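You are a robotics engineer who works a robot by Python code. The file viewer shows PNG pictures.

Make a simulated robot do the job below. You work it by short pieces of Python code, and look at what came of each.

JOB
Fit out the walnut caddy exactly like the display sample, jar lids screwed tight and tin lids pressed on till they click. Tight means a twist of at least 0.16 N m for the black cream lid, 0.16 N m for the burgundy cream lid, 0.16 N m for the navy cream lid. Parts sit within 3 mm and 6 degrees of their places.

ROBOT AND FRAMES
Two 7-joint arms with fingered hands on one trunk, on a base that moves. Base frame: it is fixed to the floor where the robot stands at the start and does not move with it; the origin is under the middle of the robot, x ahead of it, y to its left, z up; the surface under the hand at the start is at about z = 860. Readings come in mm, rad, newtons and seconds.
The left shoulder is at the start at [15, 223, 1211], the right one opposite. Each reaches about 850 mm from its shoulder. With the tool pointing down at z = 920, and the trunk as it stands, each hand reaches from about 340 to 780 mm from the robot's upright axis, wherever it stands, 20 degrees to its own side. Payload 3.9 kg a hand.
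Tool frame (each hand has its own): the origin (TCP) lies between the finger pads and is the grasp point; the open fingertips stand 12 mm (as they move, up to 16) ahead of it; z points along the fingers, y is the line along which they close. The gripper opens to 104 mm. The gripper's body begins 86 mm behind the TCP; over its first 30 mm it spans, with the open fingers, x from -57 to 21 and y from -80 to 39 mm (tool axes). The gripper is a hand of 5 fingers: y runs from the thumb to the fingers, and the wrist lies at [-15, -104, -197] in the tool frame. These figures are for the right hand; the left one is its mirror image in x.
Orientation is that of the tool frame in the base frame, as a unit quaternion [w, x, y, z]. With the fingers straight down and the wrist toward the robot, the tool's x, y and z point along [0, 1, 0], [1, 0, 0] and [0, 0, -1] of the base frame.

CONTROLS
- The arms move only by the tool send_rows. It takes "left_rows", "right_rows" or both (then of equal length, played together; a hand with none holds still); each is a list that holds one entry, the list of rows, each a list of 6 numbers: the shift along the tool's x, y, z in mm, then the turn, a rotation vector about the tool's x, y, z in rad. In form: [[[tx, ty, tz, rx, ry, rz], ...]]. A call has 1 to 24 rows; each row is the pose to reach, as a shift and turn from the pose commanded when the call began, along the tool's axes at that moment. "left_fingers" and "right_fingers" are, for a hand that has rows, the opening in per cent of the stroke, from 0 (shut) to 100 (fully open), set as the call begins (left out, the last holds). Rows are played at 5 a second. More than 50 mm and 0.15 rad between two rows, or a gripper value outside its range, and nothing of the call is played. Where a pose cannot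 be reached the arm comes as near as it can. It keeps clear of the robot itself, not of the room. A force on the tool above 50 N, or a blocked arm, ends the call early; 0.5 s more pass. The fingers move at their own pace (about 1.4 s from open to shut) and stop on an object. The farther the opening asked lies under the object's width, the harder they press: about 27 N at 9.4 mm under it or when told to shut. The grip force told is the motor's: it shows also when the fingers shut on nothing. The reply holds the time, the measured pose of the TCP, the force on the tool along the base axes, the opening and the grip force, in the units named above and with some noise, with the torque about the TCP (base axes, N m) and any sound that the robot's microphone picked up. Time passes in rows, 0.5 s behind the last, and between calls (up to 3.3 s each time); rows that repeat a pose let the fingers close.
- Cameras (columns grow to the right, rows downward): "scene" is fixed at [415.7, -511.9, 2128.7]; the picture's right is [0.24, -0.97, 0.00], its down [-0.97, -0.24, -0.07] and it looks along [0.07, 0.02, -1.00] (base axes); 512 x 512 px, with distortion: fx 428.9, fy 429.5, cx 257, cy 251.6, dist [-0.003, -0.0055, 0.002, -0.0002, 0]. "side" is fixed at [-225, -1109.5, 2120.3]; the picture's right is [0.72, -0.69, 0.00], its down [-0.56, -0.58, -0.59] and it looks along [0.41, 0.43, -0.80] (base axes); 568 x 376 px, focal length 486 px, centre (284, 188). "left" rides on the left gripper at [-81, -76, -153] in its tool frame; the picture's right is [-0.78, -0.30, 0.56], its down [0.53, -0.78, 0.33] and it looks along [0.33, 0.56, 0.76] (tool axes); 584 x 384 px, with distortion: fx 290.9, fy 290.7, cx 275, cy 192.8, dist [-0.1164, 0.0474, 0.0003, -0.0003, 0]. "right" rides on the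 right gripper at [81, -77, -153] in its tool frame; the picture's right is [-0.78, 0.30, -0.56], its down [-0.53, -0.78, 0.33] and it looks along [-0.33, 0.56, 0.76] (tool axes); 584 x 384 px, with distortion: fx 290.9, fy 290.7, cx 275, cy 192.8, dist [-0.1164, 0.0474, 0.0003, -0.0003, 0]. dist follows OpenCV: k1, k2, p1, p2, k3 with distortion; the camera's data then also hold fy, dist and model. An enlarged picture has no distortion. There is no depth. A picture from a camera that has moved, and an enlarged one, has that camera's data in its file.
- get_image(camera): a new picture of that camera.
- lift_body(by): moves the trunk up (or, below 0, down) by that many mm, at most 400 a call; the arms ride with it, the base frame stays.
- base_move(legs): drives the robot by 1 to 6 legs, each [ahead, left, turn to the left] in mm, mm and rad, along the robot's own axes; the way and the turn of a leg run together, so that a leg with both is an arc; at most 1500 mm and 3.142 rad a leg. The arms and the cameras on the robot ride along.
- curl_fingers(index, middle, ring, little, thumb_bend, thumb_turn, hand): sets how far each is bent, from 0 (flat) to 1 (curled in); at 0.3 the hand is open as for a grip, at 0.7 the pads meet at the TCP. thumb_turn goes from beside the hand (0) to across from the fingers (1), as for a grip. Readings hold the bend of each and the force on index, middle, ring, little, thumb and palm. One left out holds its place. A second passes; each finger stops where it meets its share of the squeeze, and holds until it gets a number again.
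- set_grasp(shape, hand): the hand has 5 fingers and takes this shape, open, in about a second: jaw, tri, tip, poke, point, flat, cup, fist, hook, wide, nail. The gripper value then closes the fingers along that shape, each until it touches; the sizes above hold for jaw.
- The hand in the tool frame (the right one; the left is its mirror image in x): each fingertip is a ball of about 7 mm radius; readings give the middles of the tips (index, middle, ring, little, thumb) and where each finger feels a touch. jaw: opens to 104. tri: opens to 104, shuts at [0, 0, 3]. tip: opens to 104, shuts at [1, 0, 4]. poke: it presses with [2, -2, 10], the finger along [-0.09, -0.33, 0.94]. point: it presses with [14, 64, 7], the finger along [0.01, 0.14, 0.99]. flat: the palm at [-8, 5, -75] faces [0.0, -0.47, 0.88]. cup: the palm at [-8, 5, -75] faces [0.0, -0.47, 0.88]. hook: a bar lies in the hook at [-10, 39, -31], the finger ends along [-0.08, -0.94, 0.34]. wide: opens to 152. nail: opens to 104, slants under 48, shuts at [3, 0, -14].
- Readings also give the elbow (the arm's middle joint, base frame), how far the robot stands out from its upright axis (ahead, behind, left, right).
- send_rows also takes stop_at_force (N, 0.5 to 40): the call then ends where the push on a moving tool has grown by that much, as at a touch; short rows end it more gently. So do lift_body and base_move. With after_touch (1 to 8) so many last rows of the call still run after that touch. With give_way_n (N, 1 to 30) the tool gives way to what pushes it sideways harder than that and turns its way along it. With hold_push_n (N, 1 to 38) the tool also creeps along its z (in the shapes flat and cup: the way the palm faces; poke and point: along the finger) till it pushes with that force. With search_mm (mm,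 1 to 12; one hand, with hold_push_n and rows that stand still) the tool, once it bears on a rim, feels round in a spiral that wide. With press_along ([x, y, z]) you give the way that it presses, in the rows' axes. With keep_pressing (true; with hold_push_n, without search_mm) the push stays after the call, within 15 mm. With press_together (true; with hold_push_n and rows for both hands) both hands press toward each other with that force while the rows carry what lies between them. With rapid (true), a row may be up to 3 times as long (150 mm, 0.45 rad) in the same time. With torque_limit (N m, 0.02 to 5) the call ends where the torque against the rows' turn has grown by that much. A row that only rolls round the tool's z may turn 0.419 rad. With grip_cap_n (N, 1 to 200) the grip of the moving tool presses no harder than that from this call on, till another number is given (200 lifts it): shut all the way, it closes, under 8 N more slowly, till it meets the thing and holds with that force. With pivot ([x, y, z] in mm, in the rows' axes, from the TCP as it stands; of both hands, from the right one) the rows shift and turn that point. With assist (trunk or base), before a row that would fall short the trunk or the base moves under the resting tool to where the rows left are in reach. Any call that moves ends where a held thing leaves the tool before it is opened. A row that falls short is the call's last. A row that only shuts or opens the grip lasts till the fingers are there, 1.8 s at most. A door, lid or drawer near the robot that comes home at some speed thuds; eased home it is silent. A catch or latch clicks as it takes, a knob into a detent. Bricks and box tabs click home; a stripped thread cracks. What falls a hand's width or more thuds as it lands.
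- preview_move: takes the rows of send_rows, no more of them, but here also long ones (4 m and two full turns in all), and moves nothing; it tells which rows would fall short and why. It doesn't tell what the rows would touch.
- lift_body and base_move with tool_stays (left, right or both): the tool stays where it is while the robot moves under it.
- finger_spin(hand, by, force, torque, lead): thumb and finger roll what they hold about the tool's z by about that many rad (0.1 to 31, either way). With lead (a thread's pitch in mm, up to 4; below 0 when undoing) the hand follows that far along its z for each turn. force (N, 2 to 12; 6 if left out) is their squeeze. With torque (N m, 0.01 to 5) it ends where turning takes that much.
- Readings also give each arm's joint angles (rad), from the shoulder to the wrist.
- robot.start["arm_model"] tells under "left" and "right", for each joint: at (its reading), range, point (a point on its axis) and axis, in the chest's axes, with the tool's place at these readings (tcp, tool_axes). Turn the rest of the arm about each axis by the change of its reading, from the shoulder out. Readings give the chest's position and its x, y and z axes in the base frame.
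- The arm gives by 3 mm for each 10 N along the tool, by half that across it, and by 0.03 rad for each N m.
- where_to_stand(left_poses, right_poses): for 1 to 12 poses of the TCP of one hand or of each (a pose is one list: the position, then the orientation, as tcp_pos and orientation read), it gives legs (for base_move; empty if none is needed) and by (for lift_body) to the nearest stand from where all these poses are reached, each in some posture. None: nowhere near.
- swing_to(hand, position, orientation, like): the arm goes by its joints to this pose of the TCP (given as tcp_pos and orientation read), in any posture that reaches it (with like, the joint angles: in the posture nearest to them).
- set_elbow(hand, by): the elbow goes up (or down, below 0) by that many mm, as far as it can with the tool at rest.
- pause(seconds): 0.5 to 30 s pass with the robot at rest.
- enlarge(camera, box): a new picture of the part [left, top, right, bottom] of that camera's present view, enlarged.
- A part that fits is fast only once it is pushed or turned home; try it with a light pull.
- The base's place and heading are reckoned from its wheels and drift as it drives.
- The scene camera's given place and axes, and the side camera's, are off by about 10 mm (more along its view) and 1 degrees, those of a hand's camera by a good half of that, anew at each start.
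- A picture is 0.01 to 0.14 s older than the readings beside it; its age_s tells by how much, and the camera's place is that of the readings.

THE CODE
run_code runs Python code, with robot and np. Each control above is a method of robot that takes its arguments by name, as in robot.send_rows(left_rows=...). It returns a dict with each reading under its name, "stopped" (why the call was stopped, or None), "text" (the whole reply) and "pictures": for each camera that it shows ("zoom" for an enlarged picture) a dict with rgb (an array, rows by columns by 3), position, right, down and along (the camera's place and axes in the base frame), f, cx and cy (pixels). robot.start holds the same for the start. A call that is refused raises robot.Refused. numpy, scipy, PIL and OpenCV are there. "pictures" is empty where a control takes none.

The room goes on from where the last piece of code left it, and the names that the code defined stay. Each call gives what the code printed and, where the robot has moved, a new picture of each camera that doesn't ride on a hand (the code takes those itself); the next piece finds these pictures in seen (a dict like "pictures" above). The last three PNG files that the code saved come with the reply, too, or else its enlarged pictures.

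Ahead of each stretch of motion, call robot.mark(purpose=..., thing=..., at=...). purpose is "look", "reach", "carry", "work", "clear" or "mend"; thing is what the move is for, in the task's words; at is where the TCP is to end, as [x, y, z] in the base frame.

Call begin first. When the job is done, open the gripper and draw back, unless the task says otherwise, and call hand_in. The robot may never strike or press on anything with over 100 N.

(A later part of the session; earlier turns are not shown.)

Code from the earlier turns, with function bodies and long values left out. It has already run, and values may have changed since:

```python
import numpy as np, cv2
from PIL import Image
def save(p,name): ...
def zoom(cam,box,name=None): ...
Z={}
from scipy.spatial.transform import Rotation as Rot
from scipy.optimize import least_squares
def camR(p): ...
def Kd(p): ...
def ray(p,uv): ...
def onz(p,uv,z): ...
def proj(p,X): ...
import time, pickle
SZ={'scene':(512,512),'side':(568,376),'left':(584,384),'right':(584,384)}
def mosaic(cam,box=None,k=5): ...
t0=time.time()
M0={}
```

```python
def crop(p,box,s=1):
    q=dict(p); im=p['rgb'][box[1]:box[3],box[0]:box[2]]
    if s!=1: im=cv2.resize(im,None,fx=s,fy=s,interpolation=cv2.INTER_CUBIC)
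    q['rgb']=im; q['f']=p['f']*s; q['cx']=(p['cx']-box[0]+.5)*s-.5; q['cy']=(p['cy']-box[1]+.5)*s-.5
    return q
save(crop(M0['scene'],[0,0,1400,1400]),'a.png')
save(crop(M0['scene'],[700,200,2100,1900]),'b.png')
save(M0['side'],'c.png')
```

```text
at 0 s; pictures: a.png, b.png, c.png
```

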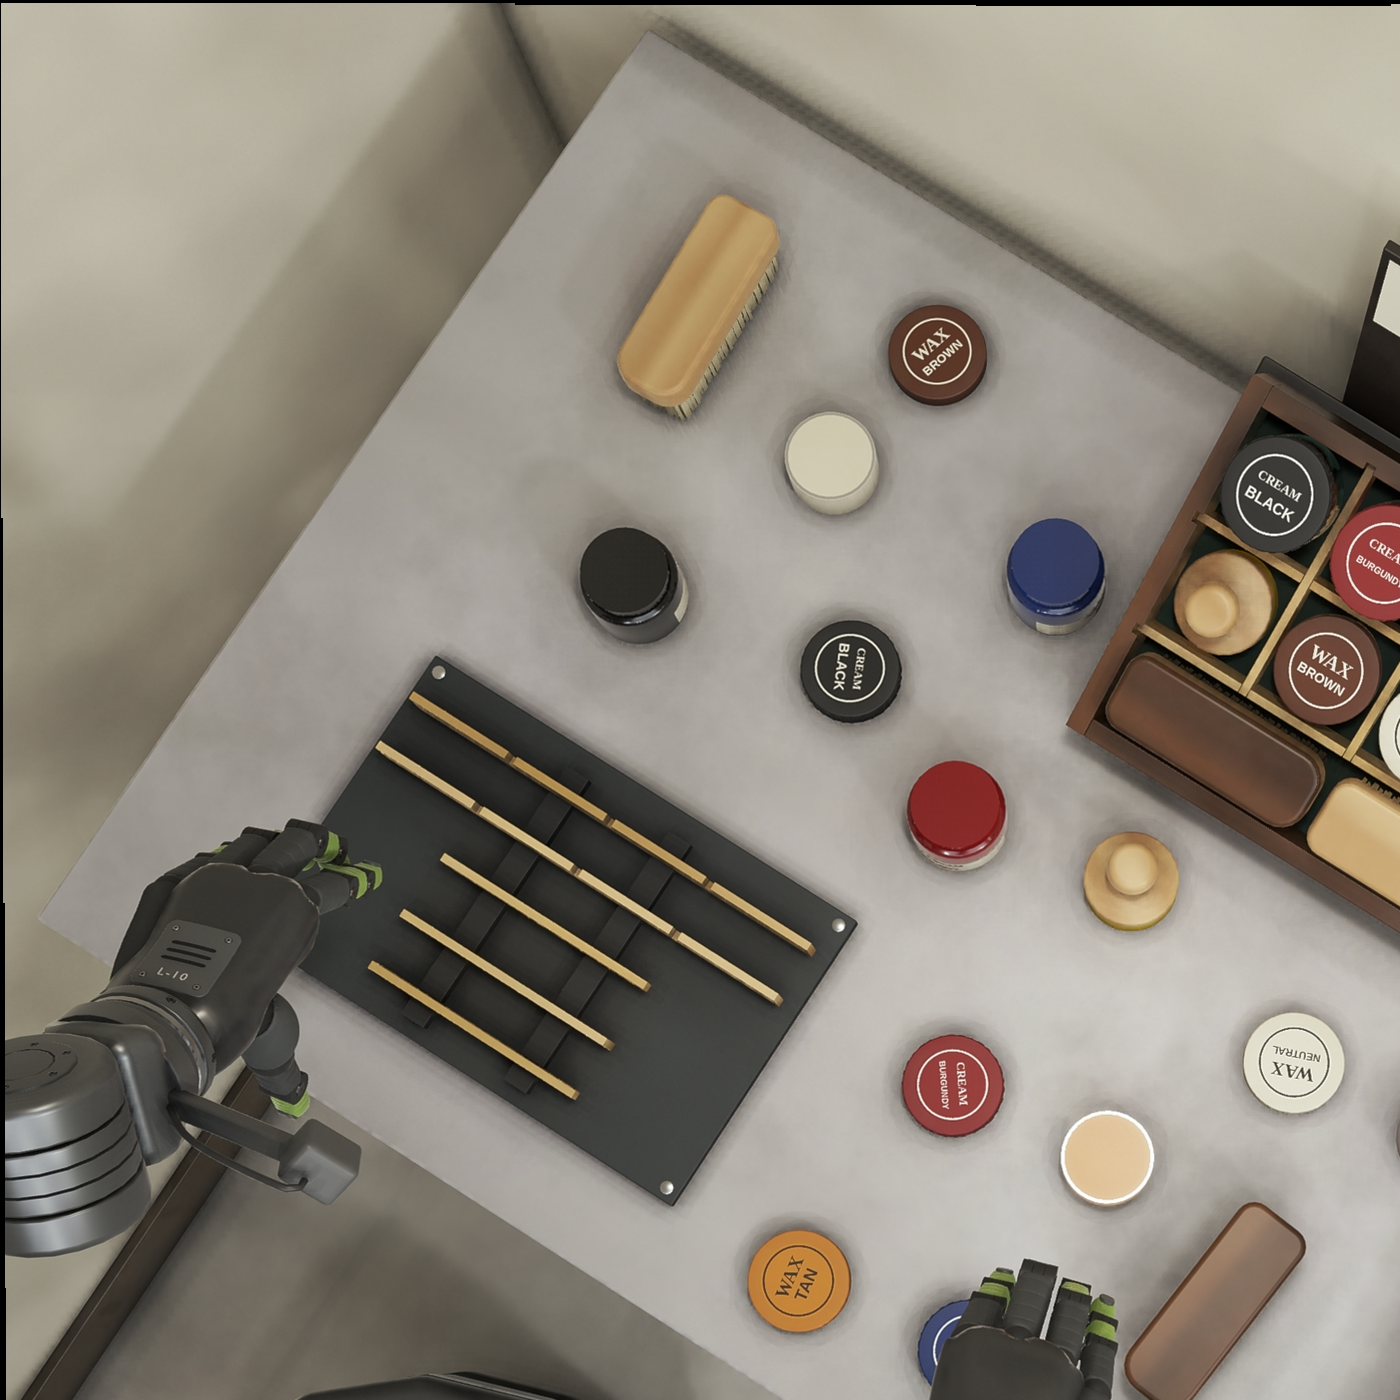

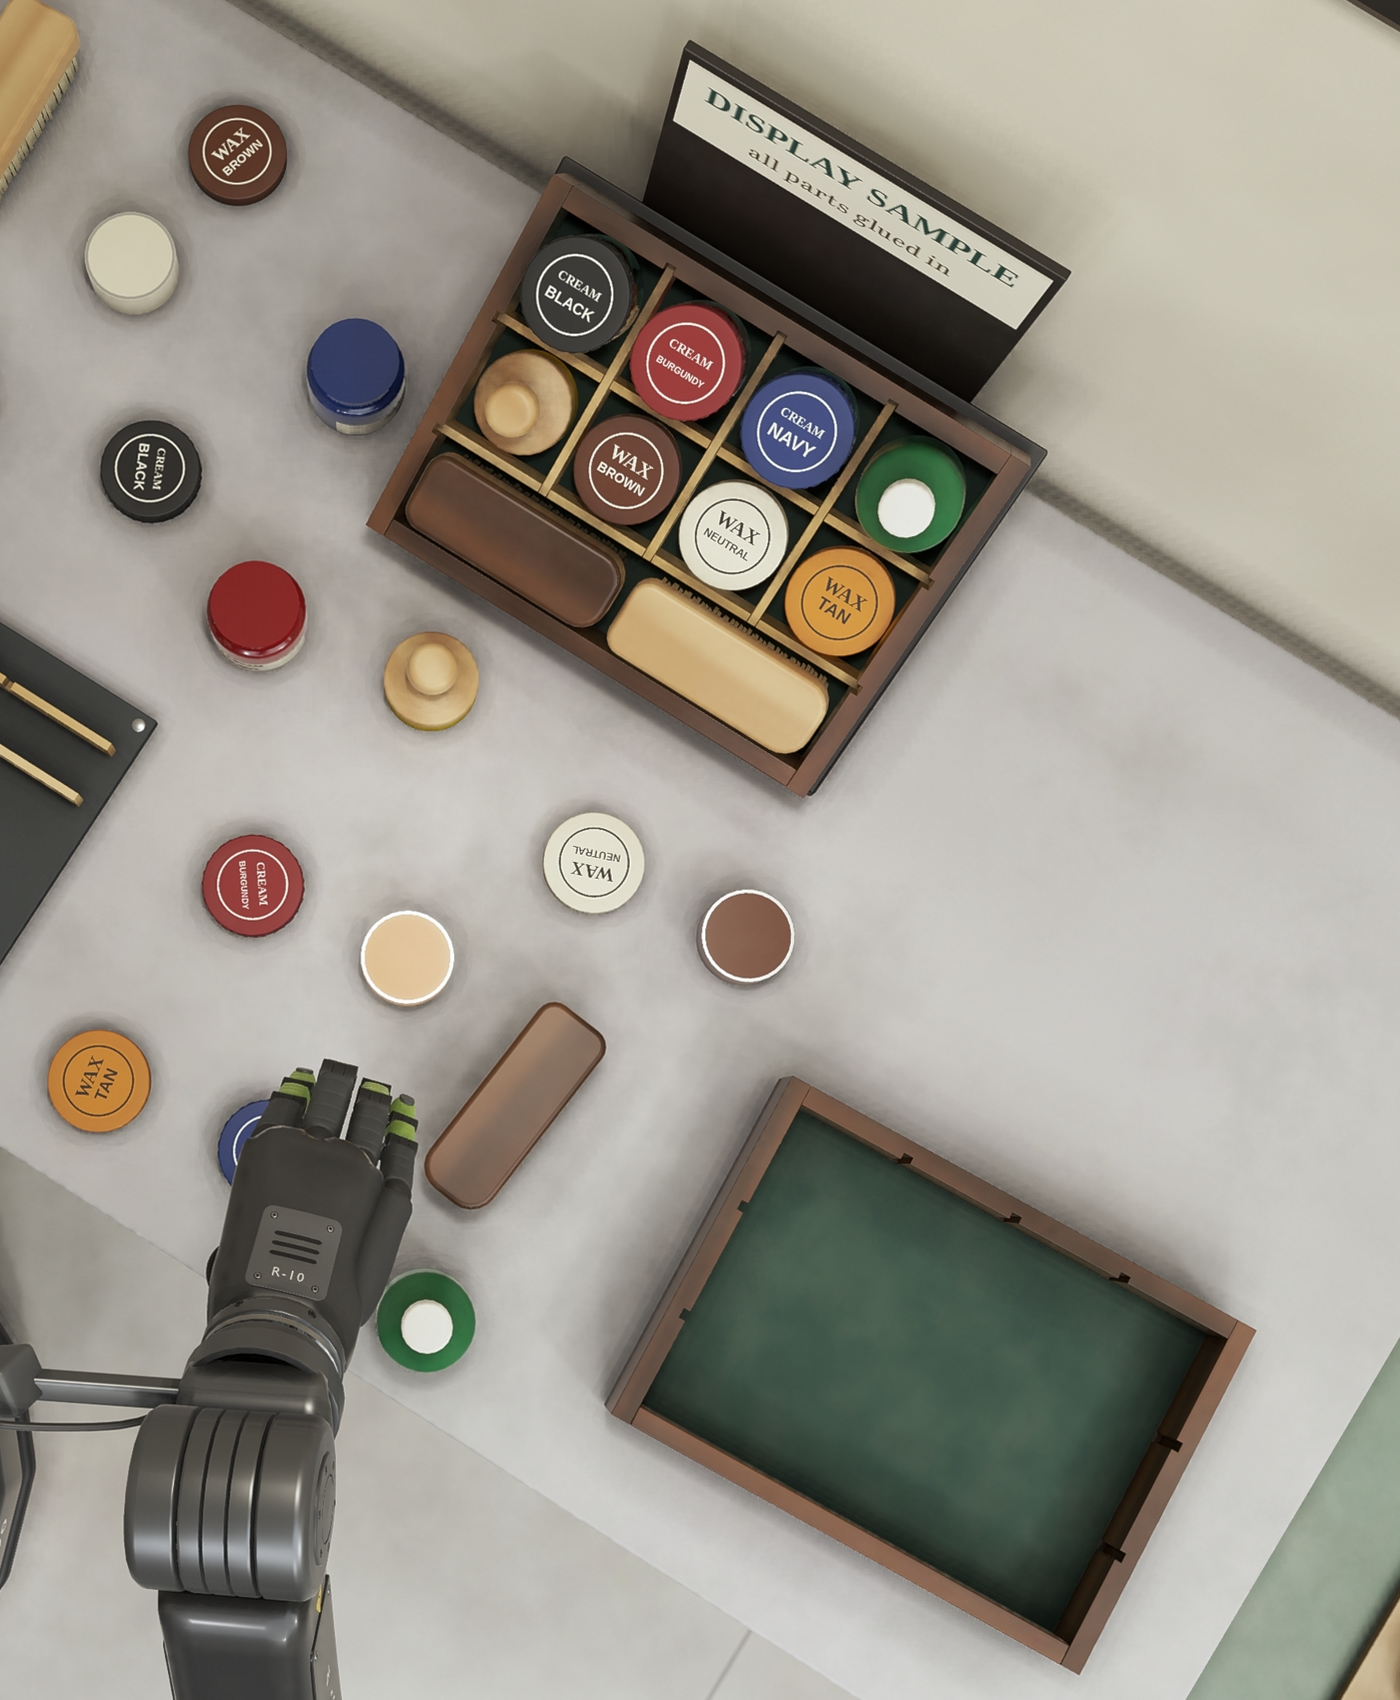

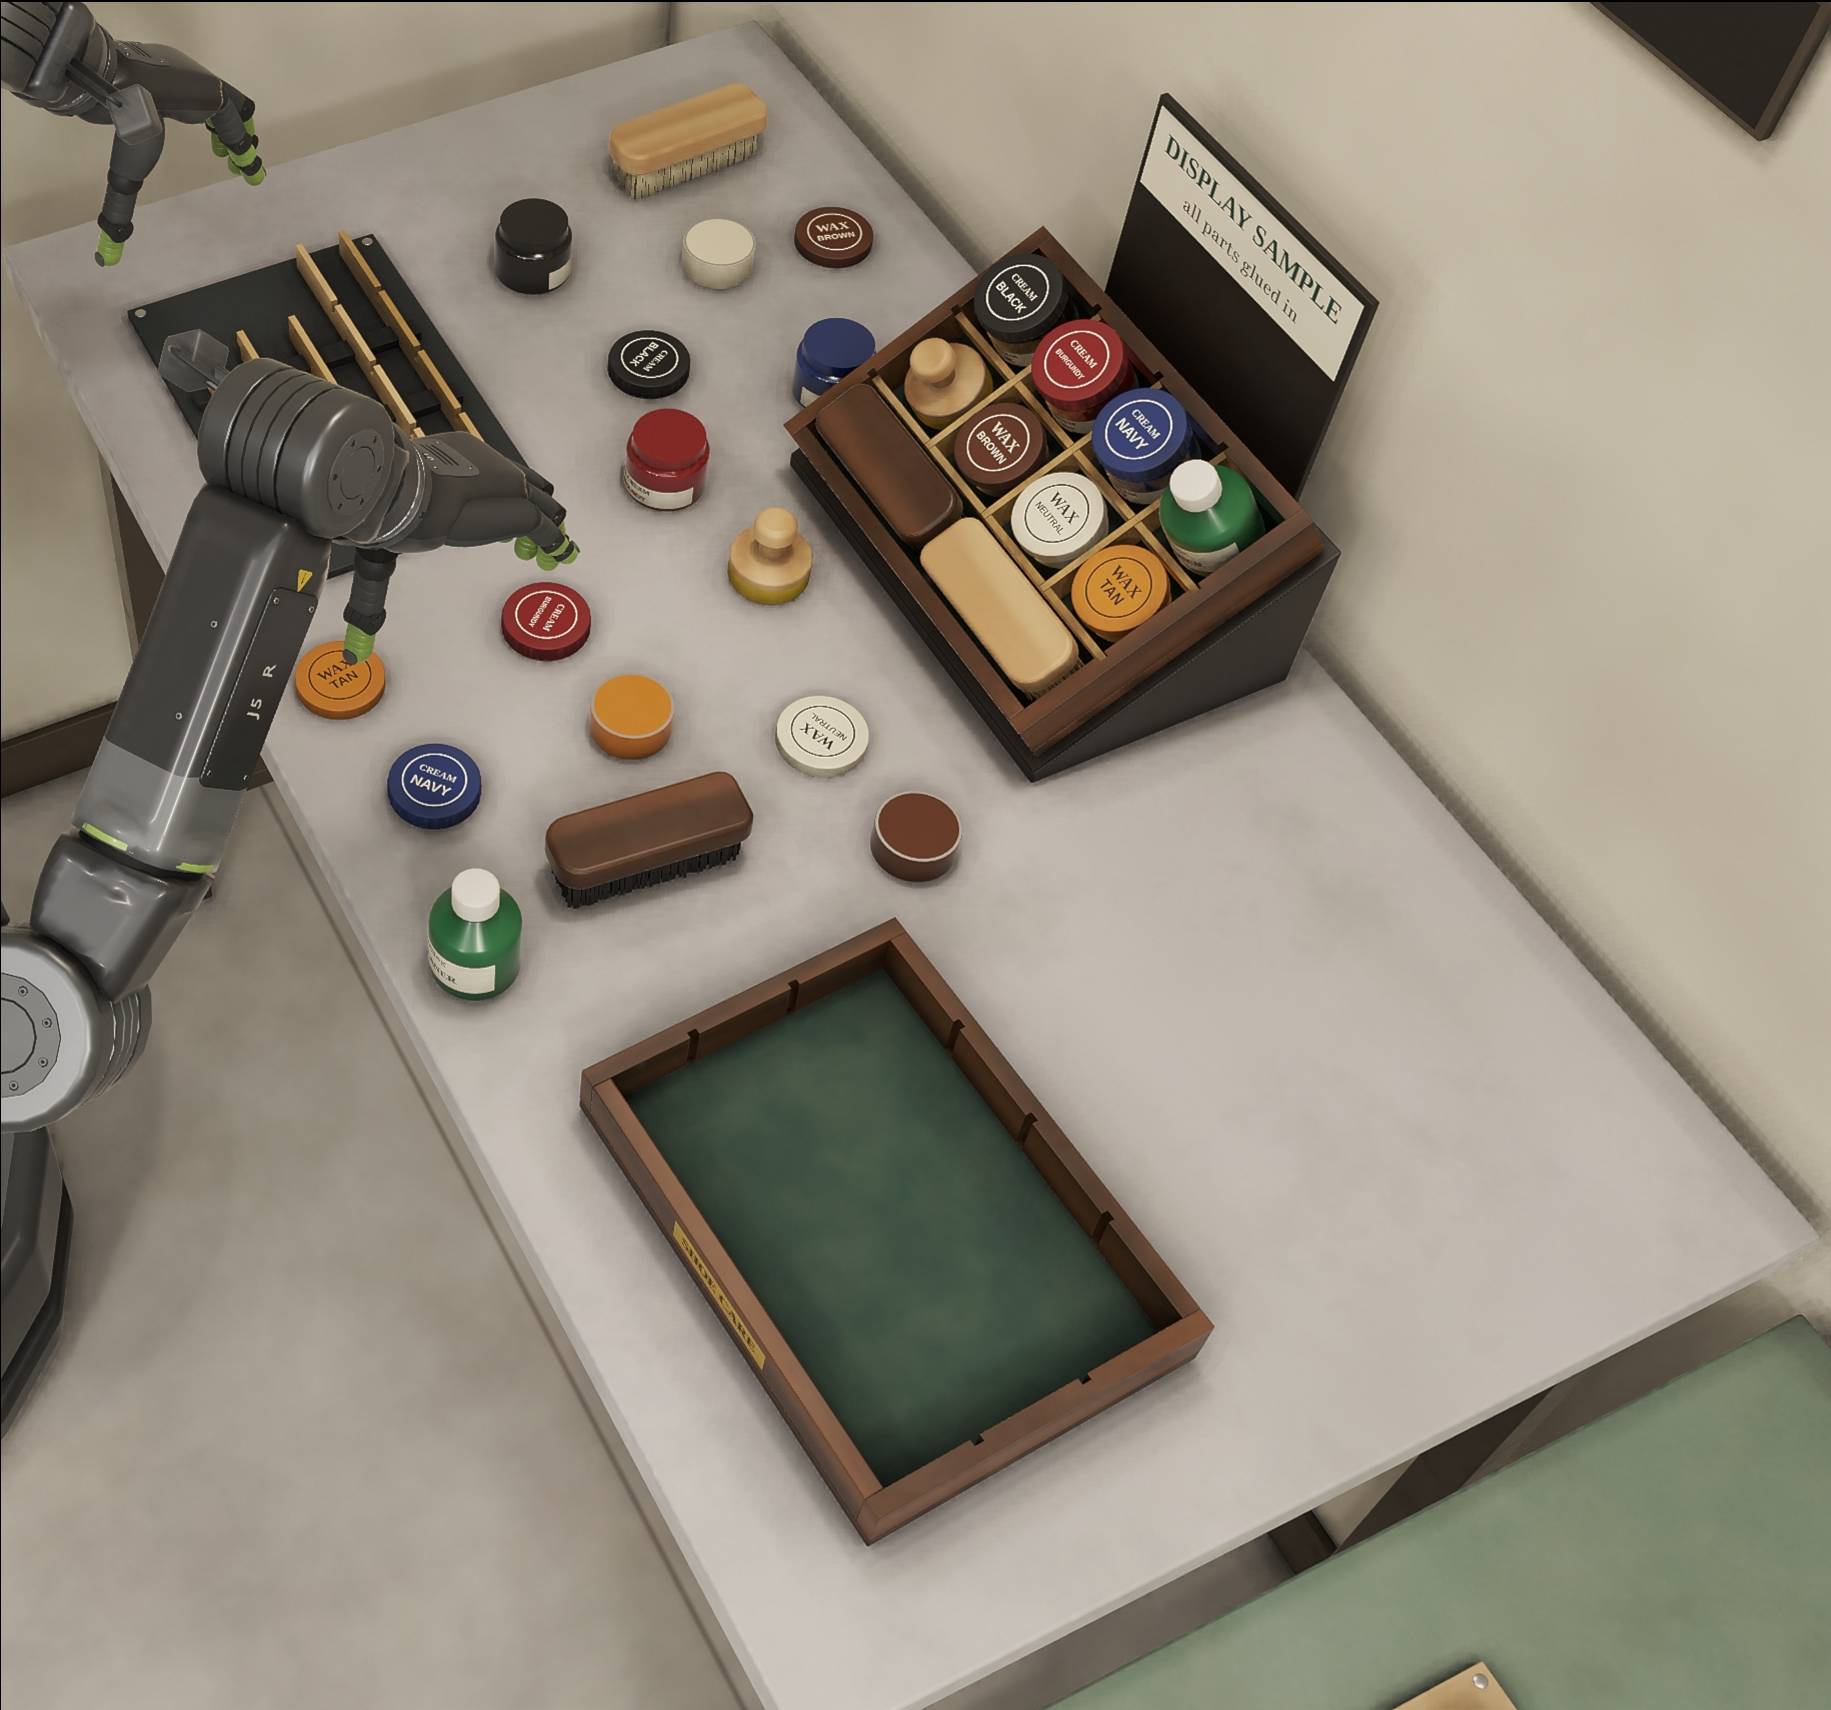

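```python
obs={
'scene':dict(scrBL=(438,672),scrBR=(838,925),scrFR=(667,1187),brownlid=(937,351),blacklid=(850,668),redlid=(953,1084),tanlid=(798,1280),neutrallid=(1294,1062),tantin=(1107,1157),browntin=(1448,1135),neutraltin=(830,455),blackjar=(625,571),navyjar=(1055,561),redjar=(955,805),cap=(1127,1526),
 sblack=(1274,494),sred=(1386,562),snavy=(1497,631),sbrown=(1326,671),sneutral=(1433,737),stan=(1540,803),scap=(1606,709),sFL=(1067,724),sBL=(1258,373),sBR=(1731,658),sFR=(1503,996),cBL=(1492,1276),cBR=(1955,1531),cFR=(1779,1874),cFL=(1312,1614)),
'side':dict(scrBL=(367,241),scrFL=(140,313),brownlid=(833,232),blacklid=(648,358),redlid=(546,616),tanlid=(339,676),navylid=(434,781),neutrallid=(822,732),tantin=(632,706),browntin=(917,826),neutraltin=(718,243),blackjar=(533,222),navyjar=(837,343),redjar=(669,435),cap=(475,887),
 sblack=(1018,291),sred=(1078,361),snavy=(1140,430),sbrown=(997,443),sneutral=(1058,514),stan=(1119,586),scap=(1194,481),sFL=(784,427),sBL=(1044,226),sBR=(1317,520),sFR=(1029,735),cBL=(895,918),cBR=(1214,1326),cFR=(871,1519),cFL=(583,1071)),
'right':dict(scrBR=(659,360),scrFR=(181,555),blacklid=(767,131),redlid=(761,610),tanlid=(391,798),navylid=(675,1000),tantin=(954,776),navyjar=(1035,162),redjar=(883,287),sblack=(1351,139),sred=(1433,256),snavy=(1511,367),sbrown=(1316,353),sneutral=(1395,462),scap=(1627,460),sFL=(1027,286),sBL=(1343,47),sBR=(1662,497)),
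'left':dict(scrBL=(247,679),scrBR=(998,417),scrFR=(1237,1003),scrFL=(260,1108),blacklid=(664,232),neutraltin=(452,150),blackjar=(338,378),redjar=(1007,82))}
def adj(p,d):
    q=dict(p); R=camR(p); U,_,Vt=np.linalg.svd(R); R=U@Vt
    R=Rot.from_rotvec(d[3:6]).as_matrix()@R   # rotation in the camera's axes
    q['position']=np.array(p['position'],float)+np.array(d[:3])@R; q['right'],q['down'],q['along']=R; return q
def tri(ps,uvs):
    A=np.zeros((3,3)); b=np.zeros(3)
    for p,uv in zip(ps,uvs):
        v=ray(p,[uv])[0]; Mx=np.eye(3)-np.outer(v,v); A+=Mx; b+=Mx@p['position']
    return np.linalg.solve(A,b)
cams=list(obs); names=sorted({n for c in obs for n in obs[c]})
X0={n:tri([M0[c] for c in cams if n in obs[c]],[obs[c][n] for c in cams if n in obs[c]]) for n in names}
sig={'scene':[7,7,12,.012,.012,.012],'side':[7,7,12,.012,.012,.012],'left':[4,4,5,.007,.007,.007],'right':[4,4,5,.007,.007,.007]}
def res(x,show=False):
    r=[]; X=x[24:].reshape(-1,3)
    for i,c in enumerate(cams):
        d=x[6*i:6*i+6]; q=adj(M0[c],d); ns=list(obs[c])
        e=proj(q,X[[names.index(n) for n in ns]])-np.array([obs[c][n] for n in ns])
        if show: print(c,d[:3].round(1),np.degrees(d[3:]).round(2),'rms',e.std().round(2),[(n,ee.round(1)) for n,ee in zip(ns,e) if np.abs(ee).max()>1.5])
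        r+=[e.ravel()/1.0,d/sig[c]]
    P=dict(zip(names,X))
    for grp in (['scrBL','scrBR','scrFR','scrFL'],['brownlid','tanlid','neutrallid'],['blacklid','redlid','navylid'],['tantin','browntin','neutraltin'],['blackjar','navyjar','redjar'],['cBL','cBR','cFR','cFL']):
        z=np.array([P[n][2] for n in grp]); r.append((z-z.mean())/0.3)
    return np.concatenate(r)
sol=least_squares(res,np.r_[np.zeros(24),np.concatenate([X0[n] for n in names])],x_scale='jac')
res(sol.x,True); P=dict(zip(names,sol.x[24:].reshape(-1,3)))
D={c:sol.x[6*i:6*i+6] for i,c in enumerate(cams)}
C0={c:adj(M0[c],D[c]) for c in cams}
for n in names: print(n,P[n].round(1))
```

```text
scene [-2.2 -2.6  6. ] [-0.78 -0.21 -0.35] rms 0.9 [('neutraltin', array([0.3, 1.6])), ('sBL', array([-1.5,  0.5])), ('sBR', array([0.3, 1.6])), ('sFR', array([ 3.9, -2.3])), ('cFR', array([-2.6,  1.7]))]
side [-2.8  1.9 -4.3] [-0.09 -0.08 -0.34] rms 0.97 [('sBL', array([1.7, 0.3])), ('sFR', array([-4.9,  0.6])), ('cFR', array([ 2.8, -0.3]))]
right [ 2.4 -1.1  3.9] [0.31 0.25 0.11] rms 0.55 []
left [-0.6  2.3 -2.4] [0.03 0.26 0.19] rms 0.52 []
blackjar [ 798.6 -143.1  903.9]
blacklid [ 783.  -278.2  869.2]
brownlid [ 987.8 -281.7  865.4]
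browntin [ 589.5 -686.   879.2]
cBL [ 513.7 -725.8  900.5]
cBR [  433.7 -1010.9   900.6]
cFL [ 305.  -667.9  900.5]
cFR [ 224.  -951.3  900.5]
cap [ 331.4 -553.7  939.7]
navyjar [ 862.1 -385.9  903.8]
navylid [ 403.6 -444.1  869. ]
neutrallid [ 612.8 -590.3  865.4]
neutraltin [ 903.2 -237.8  879.1]
redjar [ 708.1 -363.6  904. ]
redlid [ 553.1 -397.5  869. ]
sBL [ 946.2 -478.6 1018.3]
sBR [ 851.9 -758.1 1017.4]
sFL [ 768.1 -415.8  909.3]
sFR [ 673.1 -697.8  907.3]
sblack [ 885.3 -502.6 1014.9]
sbrown [ 816.3 -552.7  958.9]
scap [ 802.7 -695.4 1039. ]
scrBL [724.9 -37.4 864.4]
scrBR [ 631.3 -308.5  864.3]
scrFL [549.   22.7 864.4]
scrFR [ 455.9 -248.1  864.4]
snavy [ 840.2 -634.7 1013.2]
sneutral [ 794.1 -619.2  957.7]
sred [ 863.  -569.2 1013.6]
stan [ 770.2 -684.6  960.7]
tanlid [ 420.2 -336.6  865.4]
tantin [ 531.3 -496.1  879.2]
at 0 s; pictures: none, as the robot has not moved
```

```python
def ortho(p,o,a,b,ra,rb,res=0.25,grid=10,lab=True):
    # image of the plane o + s*a + t*b ; s to the right, t up
    ss=np.arange(ra[0],ra[1],res); ts=np.arange(rb[1],rb[0],-res)
    Sg,Tg=np.meshgrid(ss,ts); X=np.array(o,float)+Sg[...,None]*np.array(a)+Tg[...,None]*np.array(b)
    Y=(X-p['position'])@camR(p).T; x=Y[...,0]/Y[...,2]; y=Y[...,1]/Y[...,2]
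    K,d=Kd(p); r2=x*x+y*y; k=1+d[0]*r2+d[1]*r2*r2
    xd=x*k+2*d[2]*x*y+d[3]*(r2+2*x*x); yd=y*k+d[2]*(r2+2*y*y)+2*d[3]*x*y
    im=cv2.remap(p['rgb'],(K[0,0]*xd+K[0,2]).astype(np.float32),(K[1,1]*yd+K[1,2]).astype(np.float32),cv2.INTER_CUBIC)
    if grid:
        im=im.copy()
        for s_ in np.arange(np.ceil(ra[0]/grid)*grid,ra[1],grid):
            c=int(round((s_-ra[0])/res))
            for t_ in np.arange(np.ceil(rb[0]/grid)*grid,rb[1],grid):
                r_=int(round((rb[1]-t_)/res)); cv2.circle(im,(c,r_),1,(0,255,255),-1)
            if lab and (grid/res>=38 or round(s_/grid)%2==0): cv2.putText(im,'%g'%s_,(c-10,12),0,.38,(255,0,0),1)
        for t_ in np.arange(np.ceil(rb[0]/grid)*grid,rb[1],grid):
            if lab: cv2.putText(im,'%g'%t_,(0,int((rb[1]-t_)/res)+4),0,.38,(255,0,0),1)
    return im
def sv(im,n): Image.fromarray(im).save(n)
def uvax(th): return np.array([np.sin(th),-np.cos(th),0]),np.array([np.cos(th),np.sin(th),0])   # right, away
ez=np.array([0,0,1.])
cc=np.mean([P[n] for n in ('cBL','cBR','cFR','cFL')],0); d=P['cBL']+P['cBR']-P['cFL']-P['cFR']; thc=np.arctan2(d[1],d[0]); print(cc,np.degrees(thc))
cu,cv_=uvax(thc)
sv(ortho(C0['scene'],cc,cu,cv_,(-160,160),(-120,120),0.22),'a.png')
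sv(ortho(C0['side'],cc,cu,cv_,(-160,160),(-120,120),0.22),'b.png')
rc=np.mean([P[n] for n in ('scrBL','scrBR','scrFR','scrFL')],0); d=P['scrBL']+P['scrBR']-P['scrFL']-P['scrFR']; thr=np.arctan2(d[1],d[0]); print(rc,np.degrees(thr))
ru,rv=uvax(thr)
# divider end from several cameras
print(tri([C0['scene'],C0['left'],C0['right']],[(811,947),(1008,437),(622,337)]))
print(tri([C0['scene'],C0['left'],C0['right']],[(777,998),(1049,535),(544,368)]))
print(tri([C0['scene'],C0['left'],C0['right']],[(610,1043),(843,841),(182,265)]))
```

```text
[ 369.11220501 -838.98477949  900.4969611 ] -15.689328020291102
[ 590.29715785 -142.82988069  864.40529065] -18.937306663368208
[ 611.18137671 -298.87201983  885.92864233]
[ 577.39344219 -287.3501799   886.2923472 ]
[ 529.02668847 -197.83753553  886.6611095 ]
at 0 s; pictures: a.png, b.png
```

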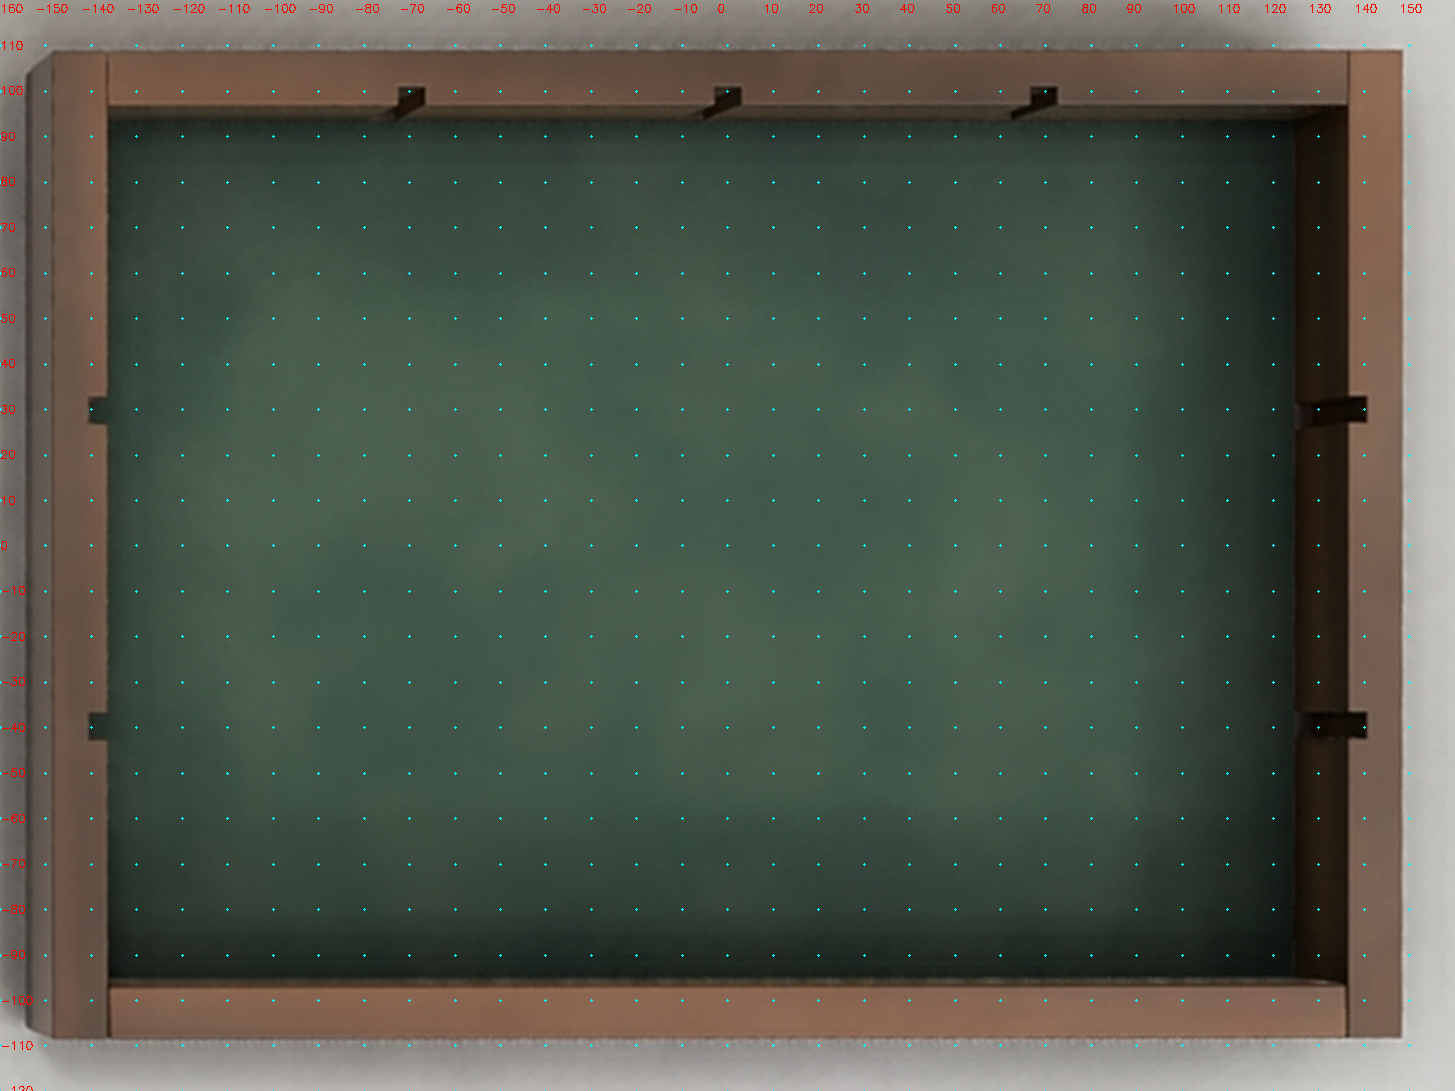

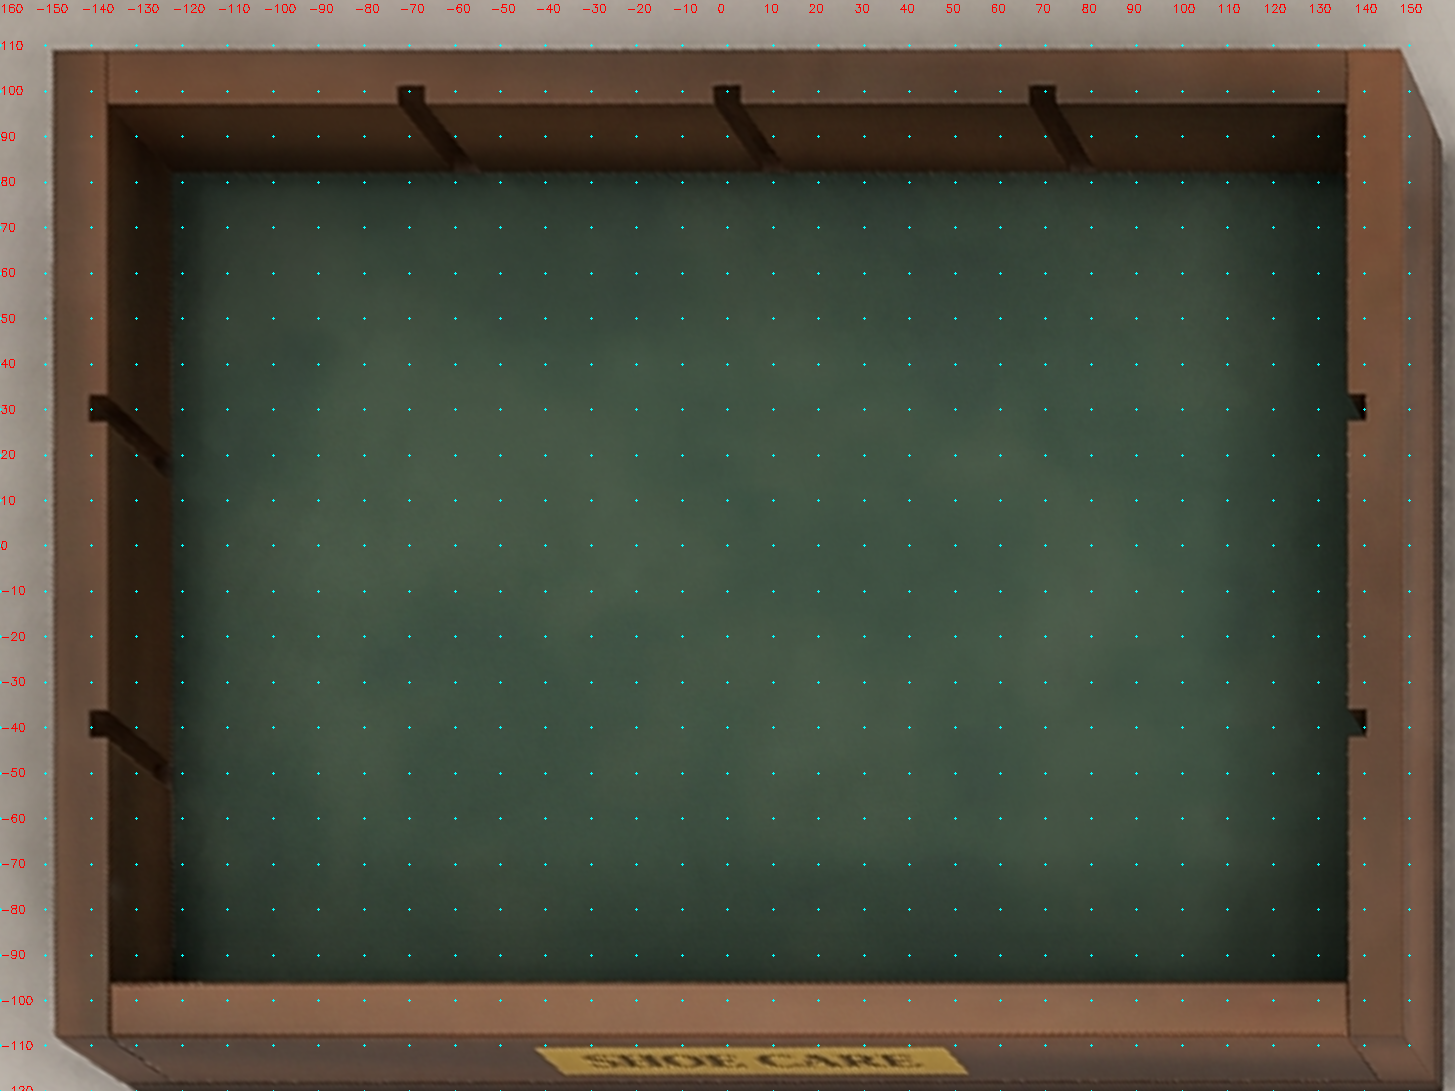

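```python
ro=np.array([rc[0],rc[1],886.3])
a=ortho(C0['scene'],ro,ru,rv,(-150,150),(-85,85),0.2); b=ortho(C0['left'],ro,ru,rv,(-150,150),(-85,85),0.2)
sv(np.vstack([a,b]),'a.png')
so=(P['sBL']+P['sBR']+2*P['sFL']+ (P['sBR']-P['sBL']))/4
su=P['sBR']-P['sBL']; su[2]=0; su/=np.linalg.norm(su); sv_=P['sBL']-P['sFL']; sv_-=su*(su@sv_); sv_/=np.linalg.norm(sv_); sn=np.cross(su,sv_)
print(so,su,sv_,sn,np.degrees(np.arcsin(sv_[2])))
for n in names:
    if n[0]=='s' and n[:3]!='scr': print(n,((P[n]-so)@np.array([su,sv_,sn]).T).round(1))
sv(ortho(C0['scene'],so,su,sv_,(-160,160),(-120,120),0.22),'b.png')
sv(ortho(C0['side'],so,su,sv_,(-160,160),(-120,120),0.22),'c.png')
```

```text
[ 809.99139697 -586.93401743  963.36078396] [-0.31980802 -0.94748236  0.        ] [ 0.82044665 -0.27692908  0.50017755] [-0.47390941  0.15996079  0.86592287] 30.011747414483075
sBL [-146.2  109.2    0.4]
sBR [148.8 108.8  -0.4]
sFL [-148.8 -108.8    0.4]
sFR [ 148.8 -109.7   -1.4]
sblack [-103.9   64.2   22.5]
sbrown [-34.4  -6.5  -1.3]
scap [105.1  61.9  51.6]
snavy [35.6 63.  21.2]
sneutral [35.6 -6.9 -2.5]
sred [-33.7  63.7  21.2]
stan [105.3  -6.9   1. ]
at 0 s; pictures: a.png, b.png, c.png
```

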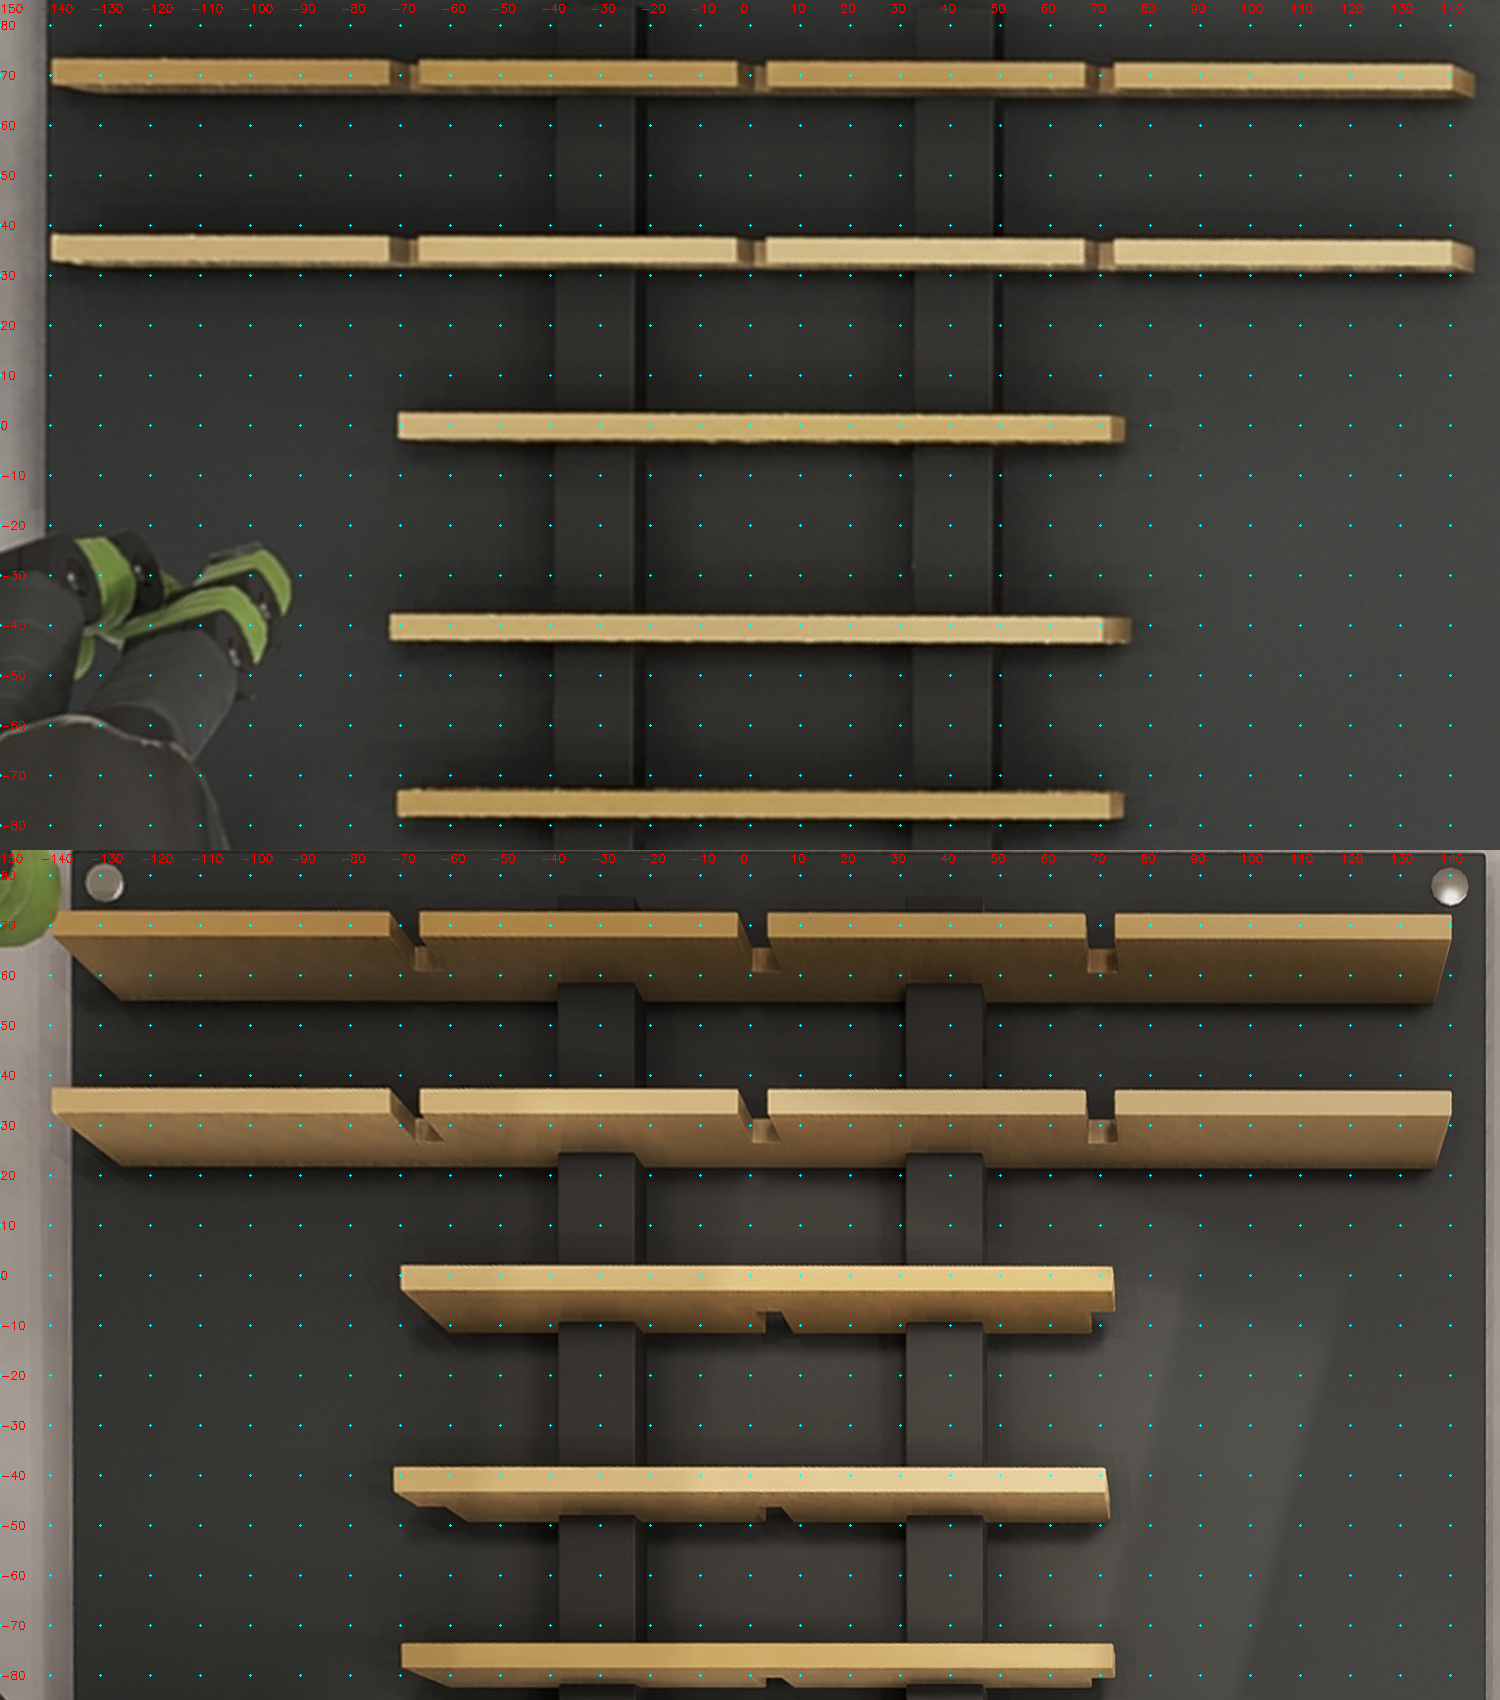

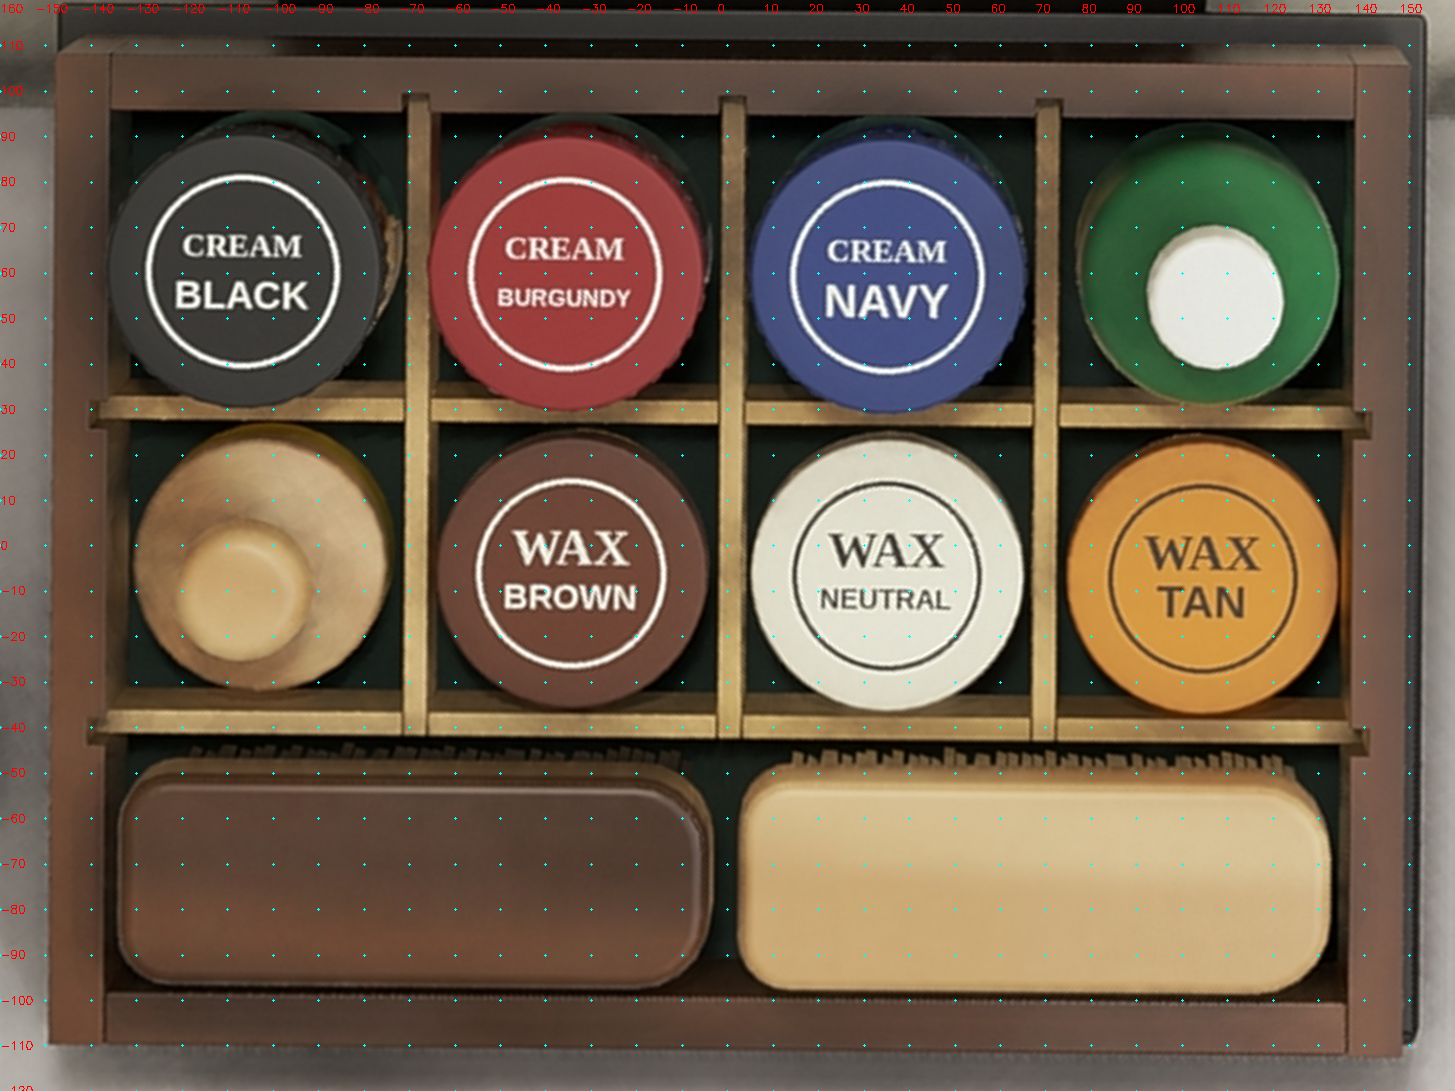

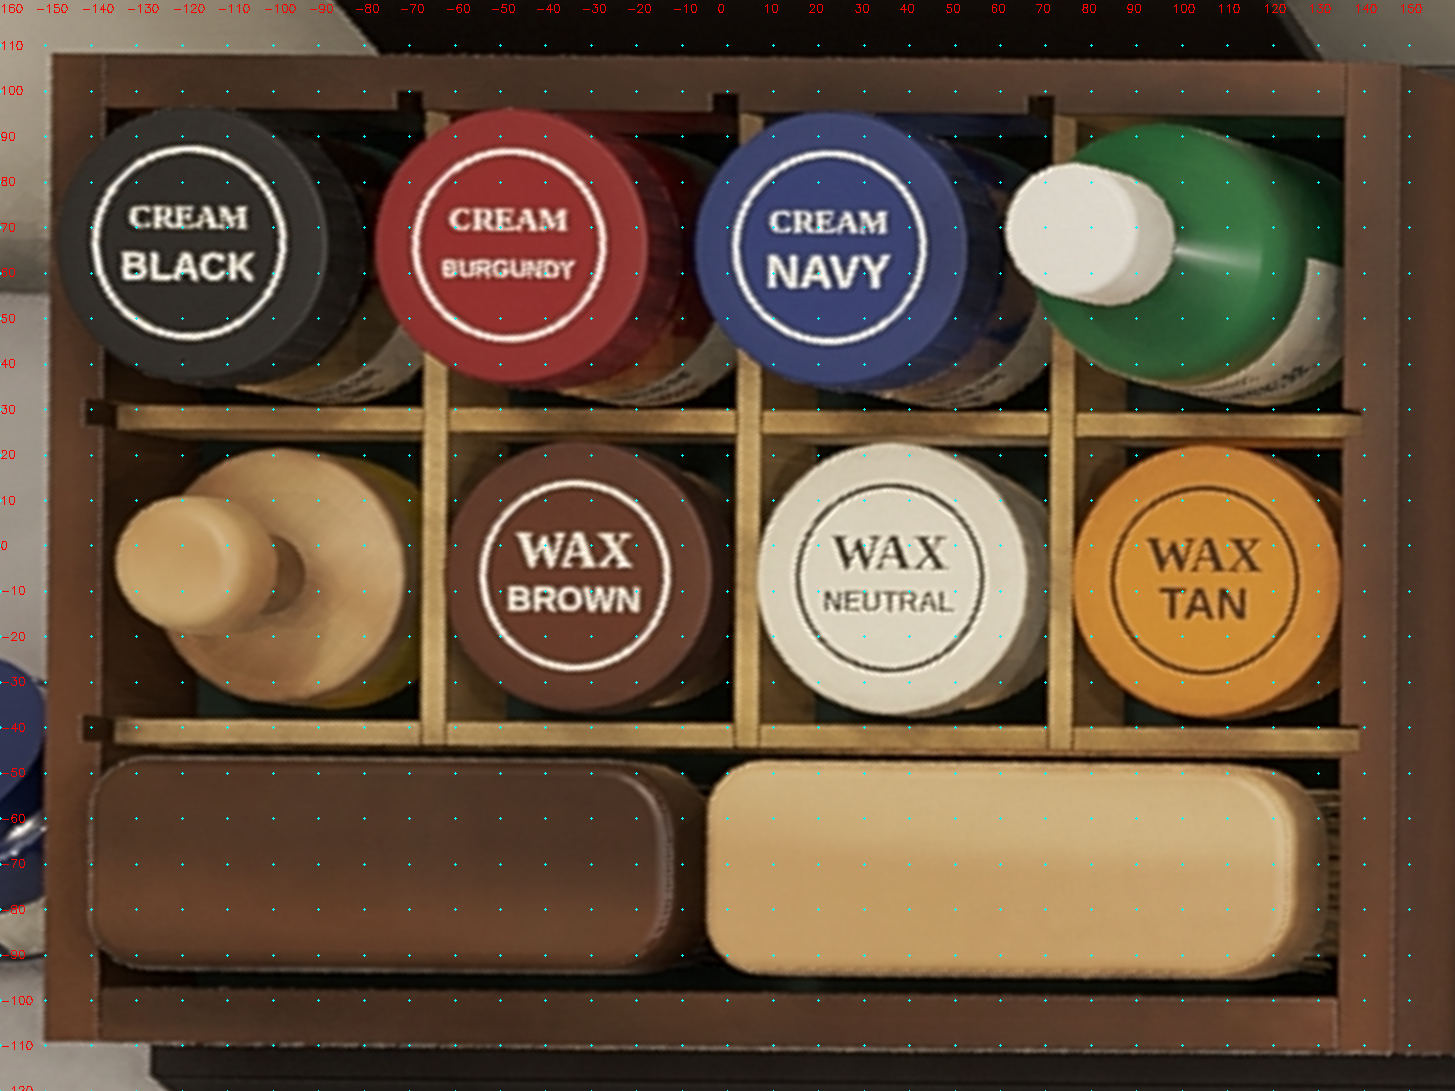

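```python
def vsec(p,c,r0,res=0.2,zr=(845,915),w=36):
    # vertical plane tangent to the near side of a cylinder (radius r0) -> true heights on the centre line
    d=np.array(p['position'])-c; d[2]=0; d/=np.linalg.norm(d); a=np.cross(ez,d)
    return ortho(p,np.array([c[0],c[1],0])+d*r0,a,ez,(-w,w),zr,res,grid=5)
row1=[vsec(C0['side'],P['tantin'],27.5),vsec(C0['side'],P['neutrallid'],30),vsec(C0['side'],P['navylid'],30),vsec(C0['side'],P['redjar'],29)]
row2=[vsec(C0['right'],P['tantin'],27.5),vsec(C0['left'],P['neutraltin'],27.5),vsec(C0['right'],P['blacklid'],30),vsec(C0['right'],P['redjar'],29)]
row3=[ortho(C0['scene'],P[n],cu,cv_,(-36,36),(-35,35),.2,5) for n in ('tantin','neutrallid','redlid','redjar')]
sv(np.vstack([np.hstack(row1),np.hstack(row2),np.hstack(row3)]),'a.png')
```

```text
at 0 s; pictures: a.png
```

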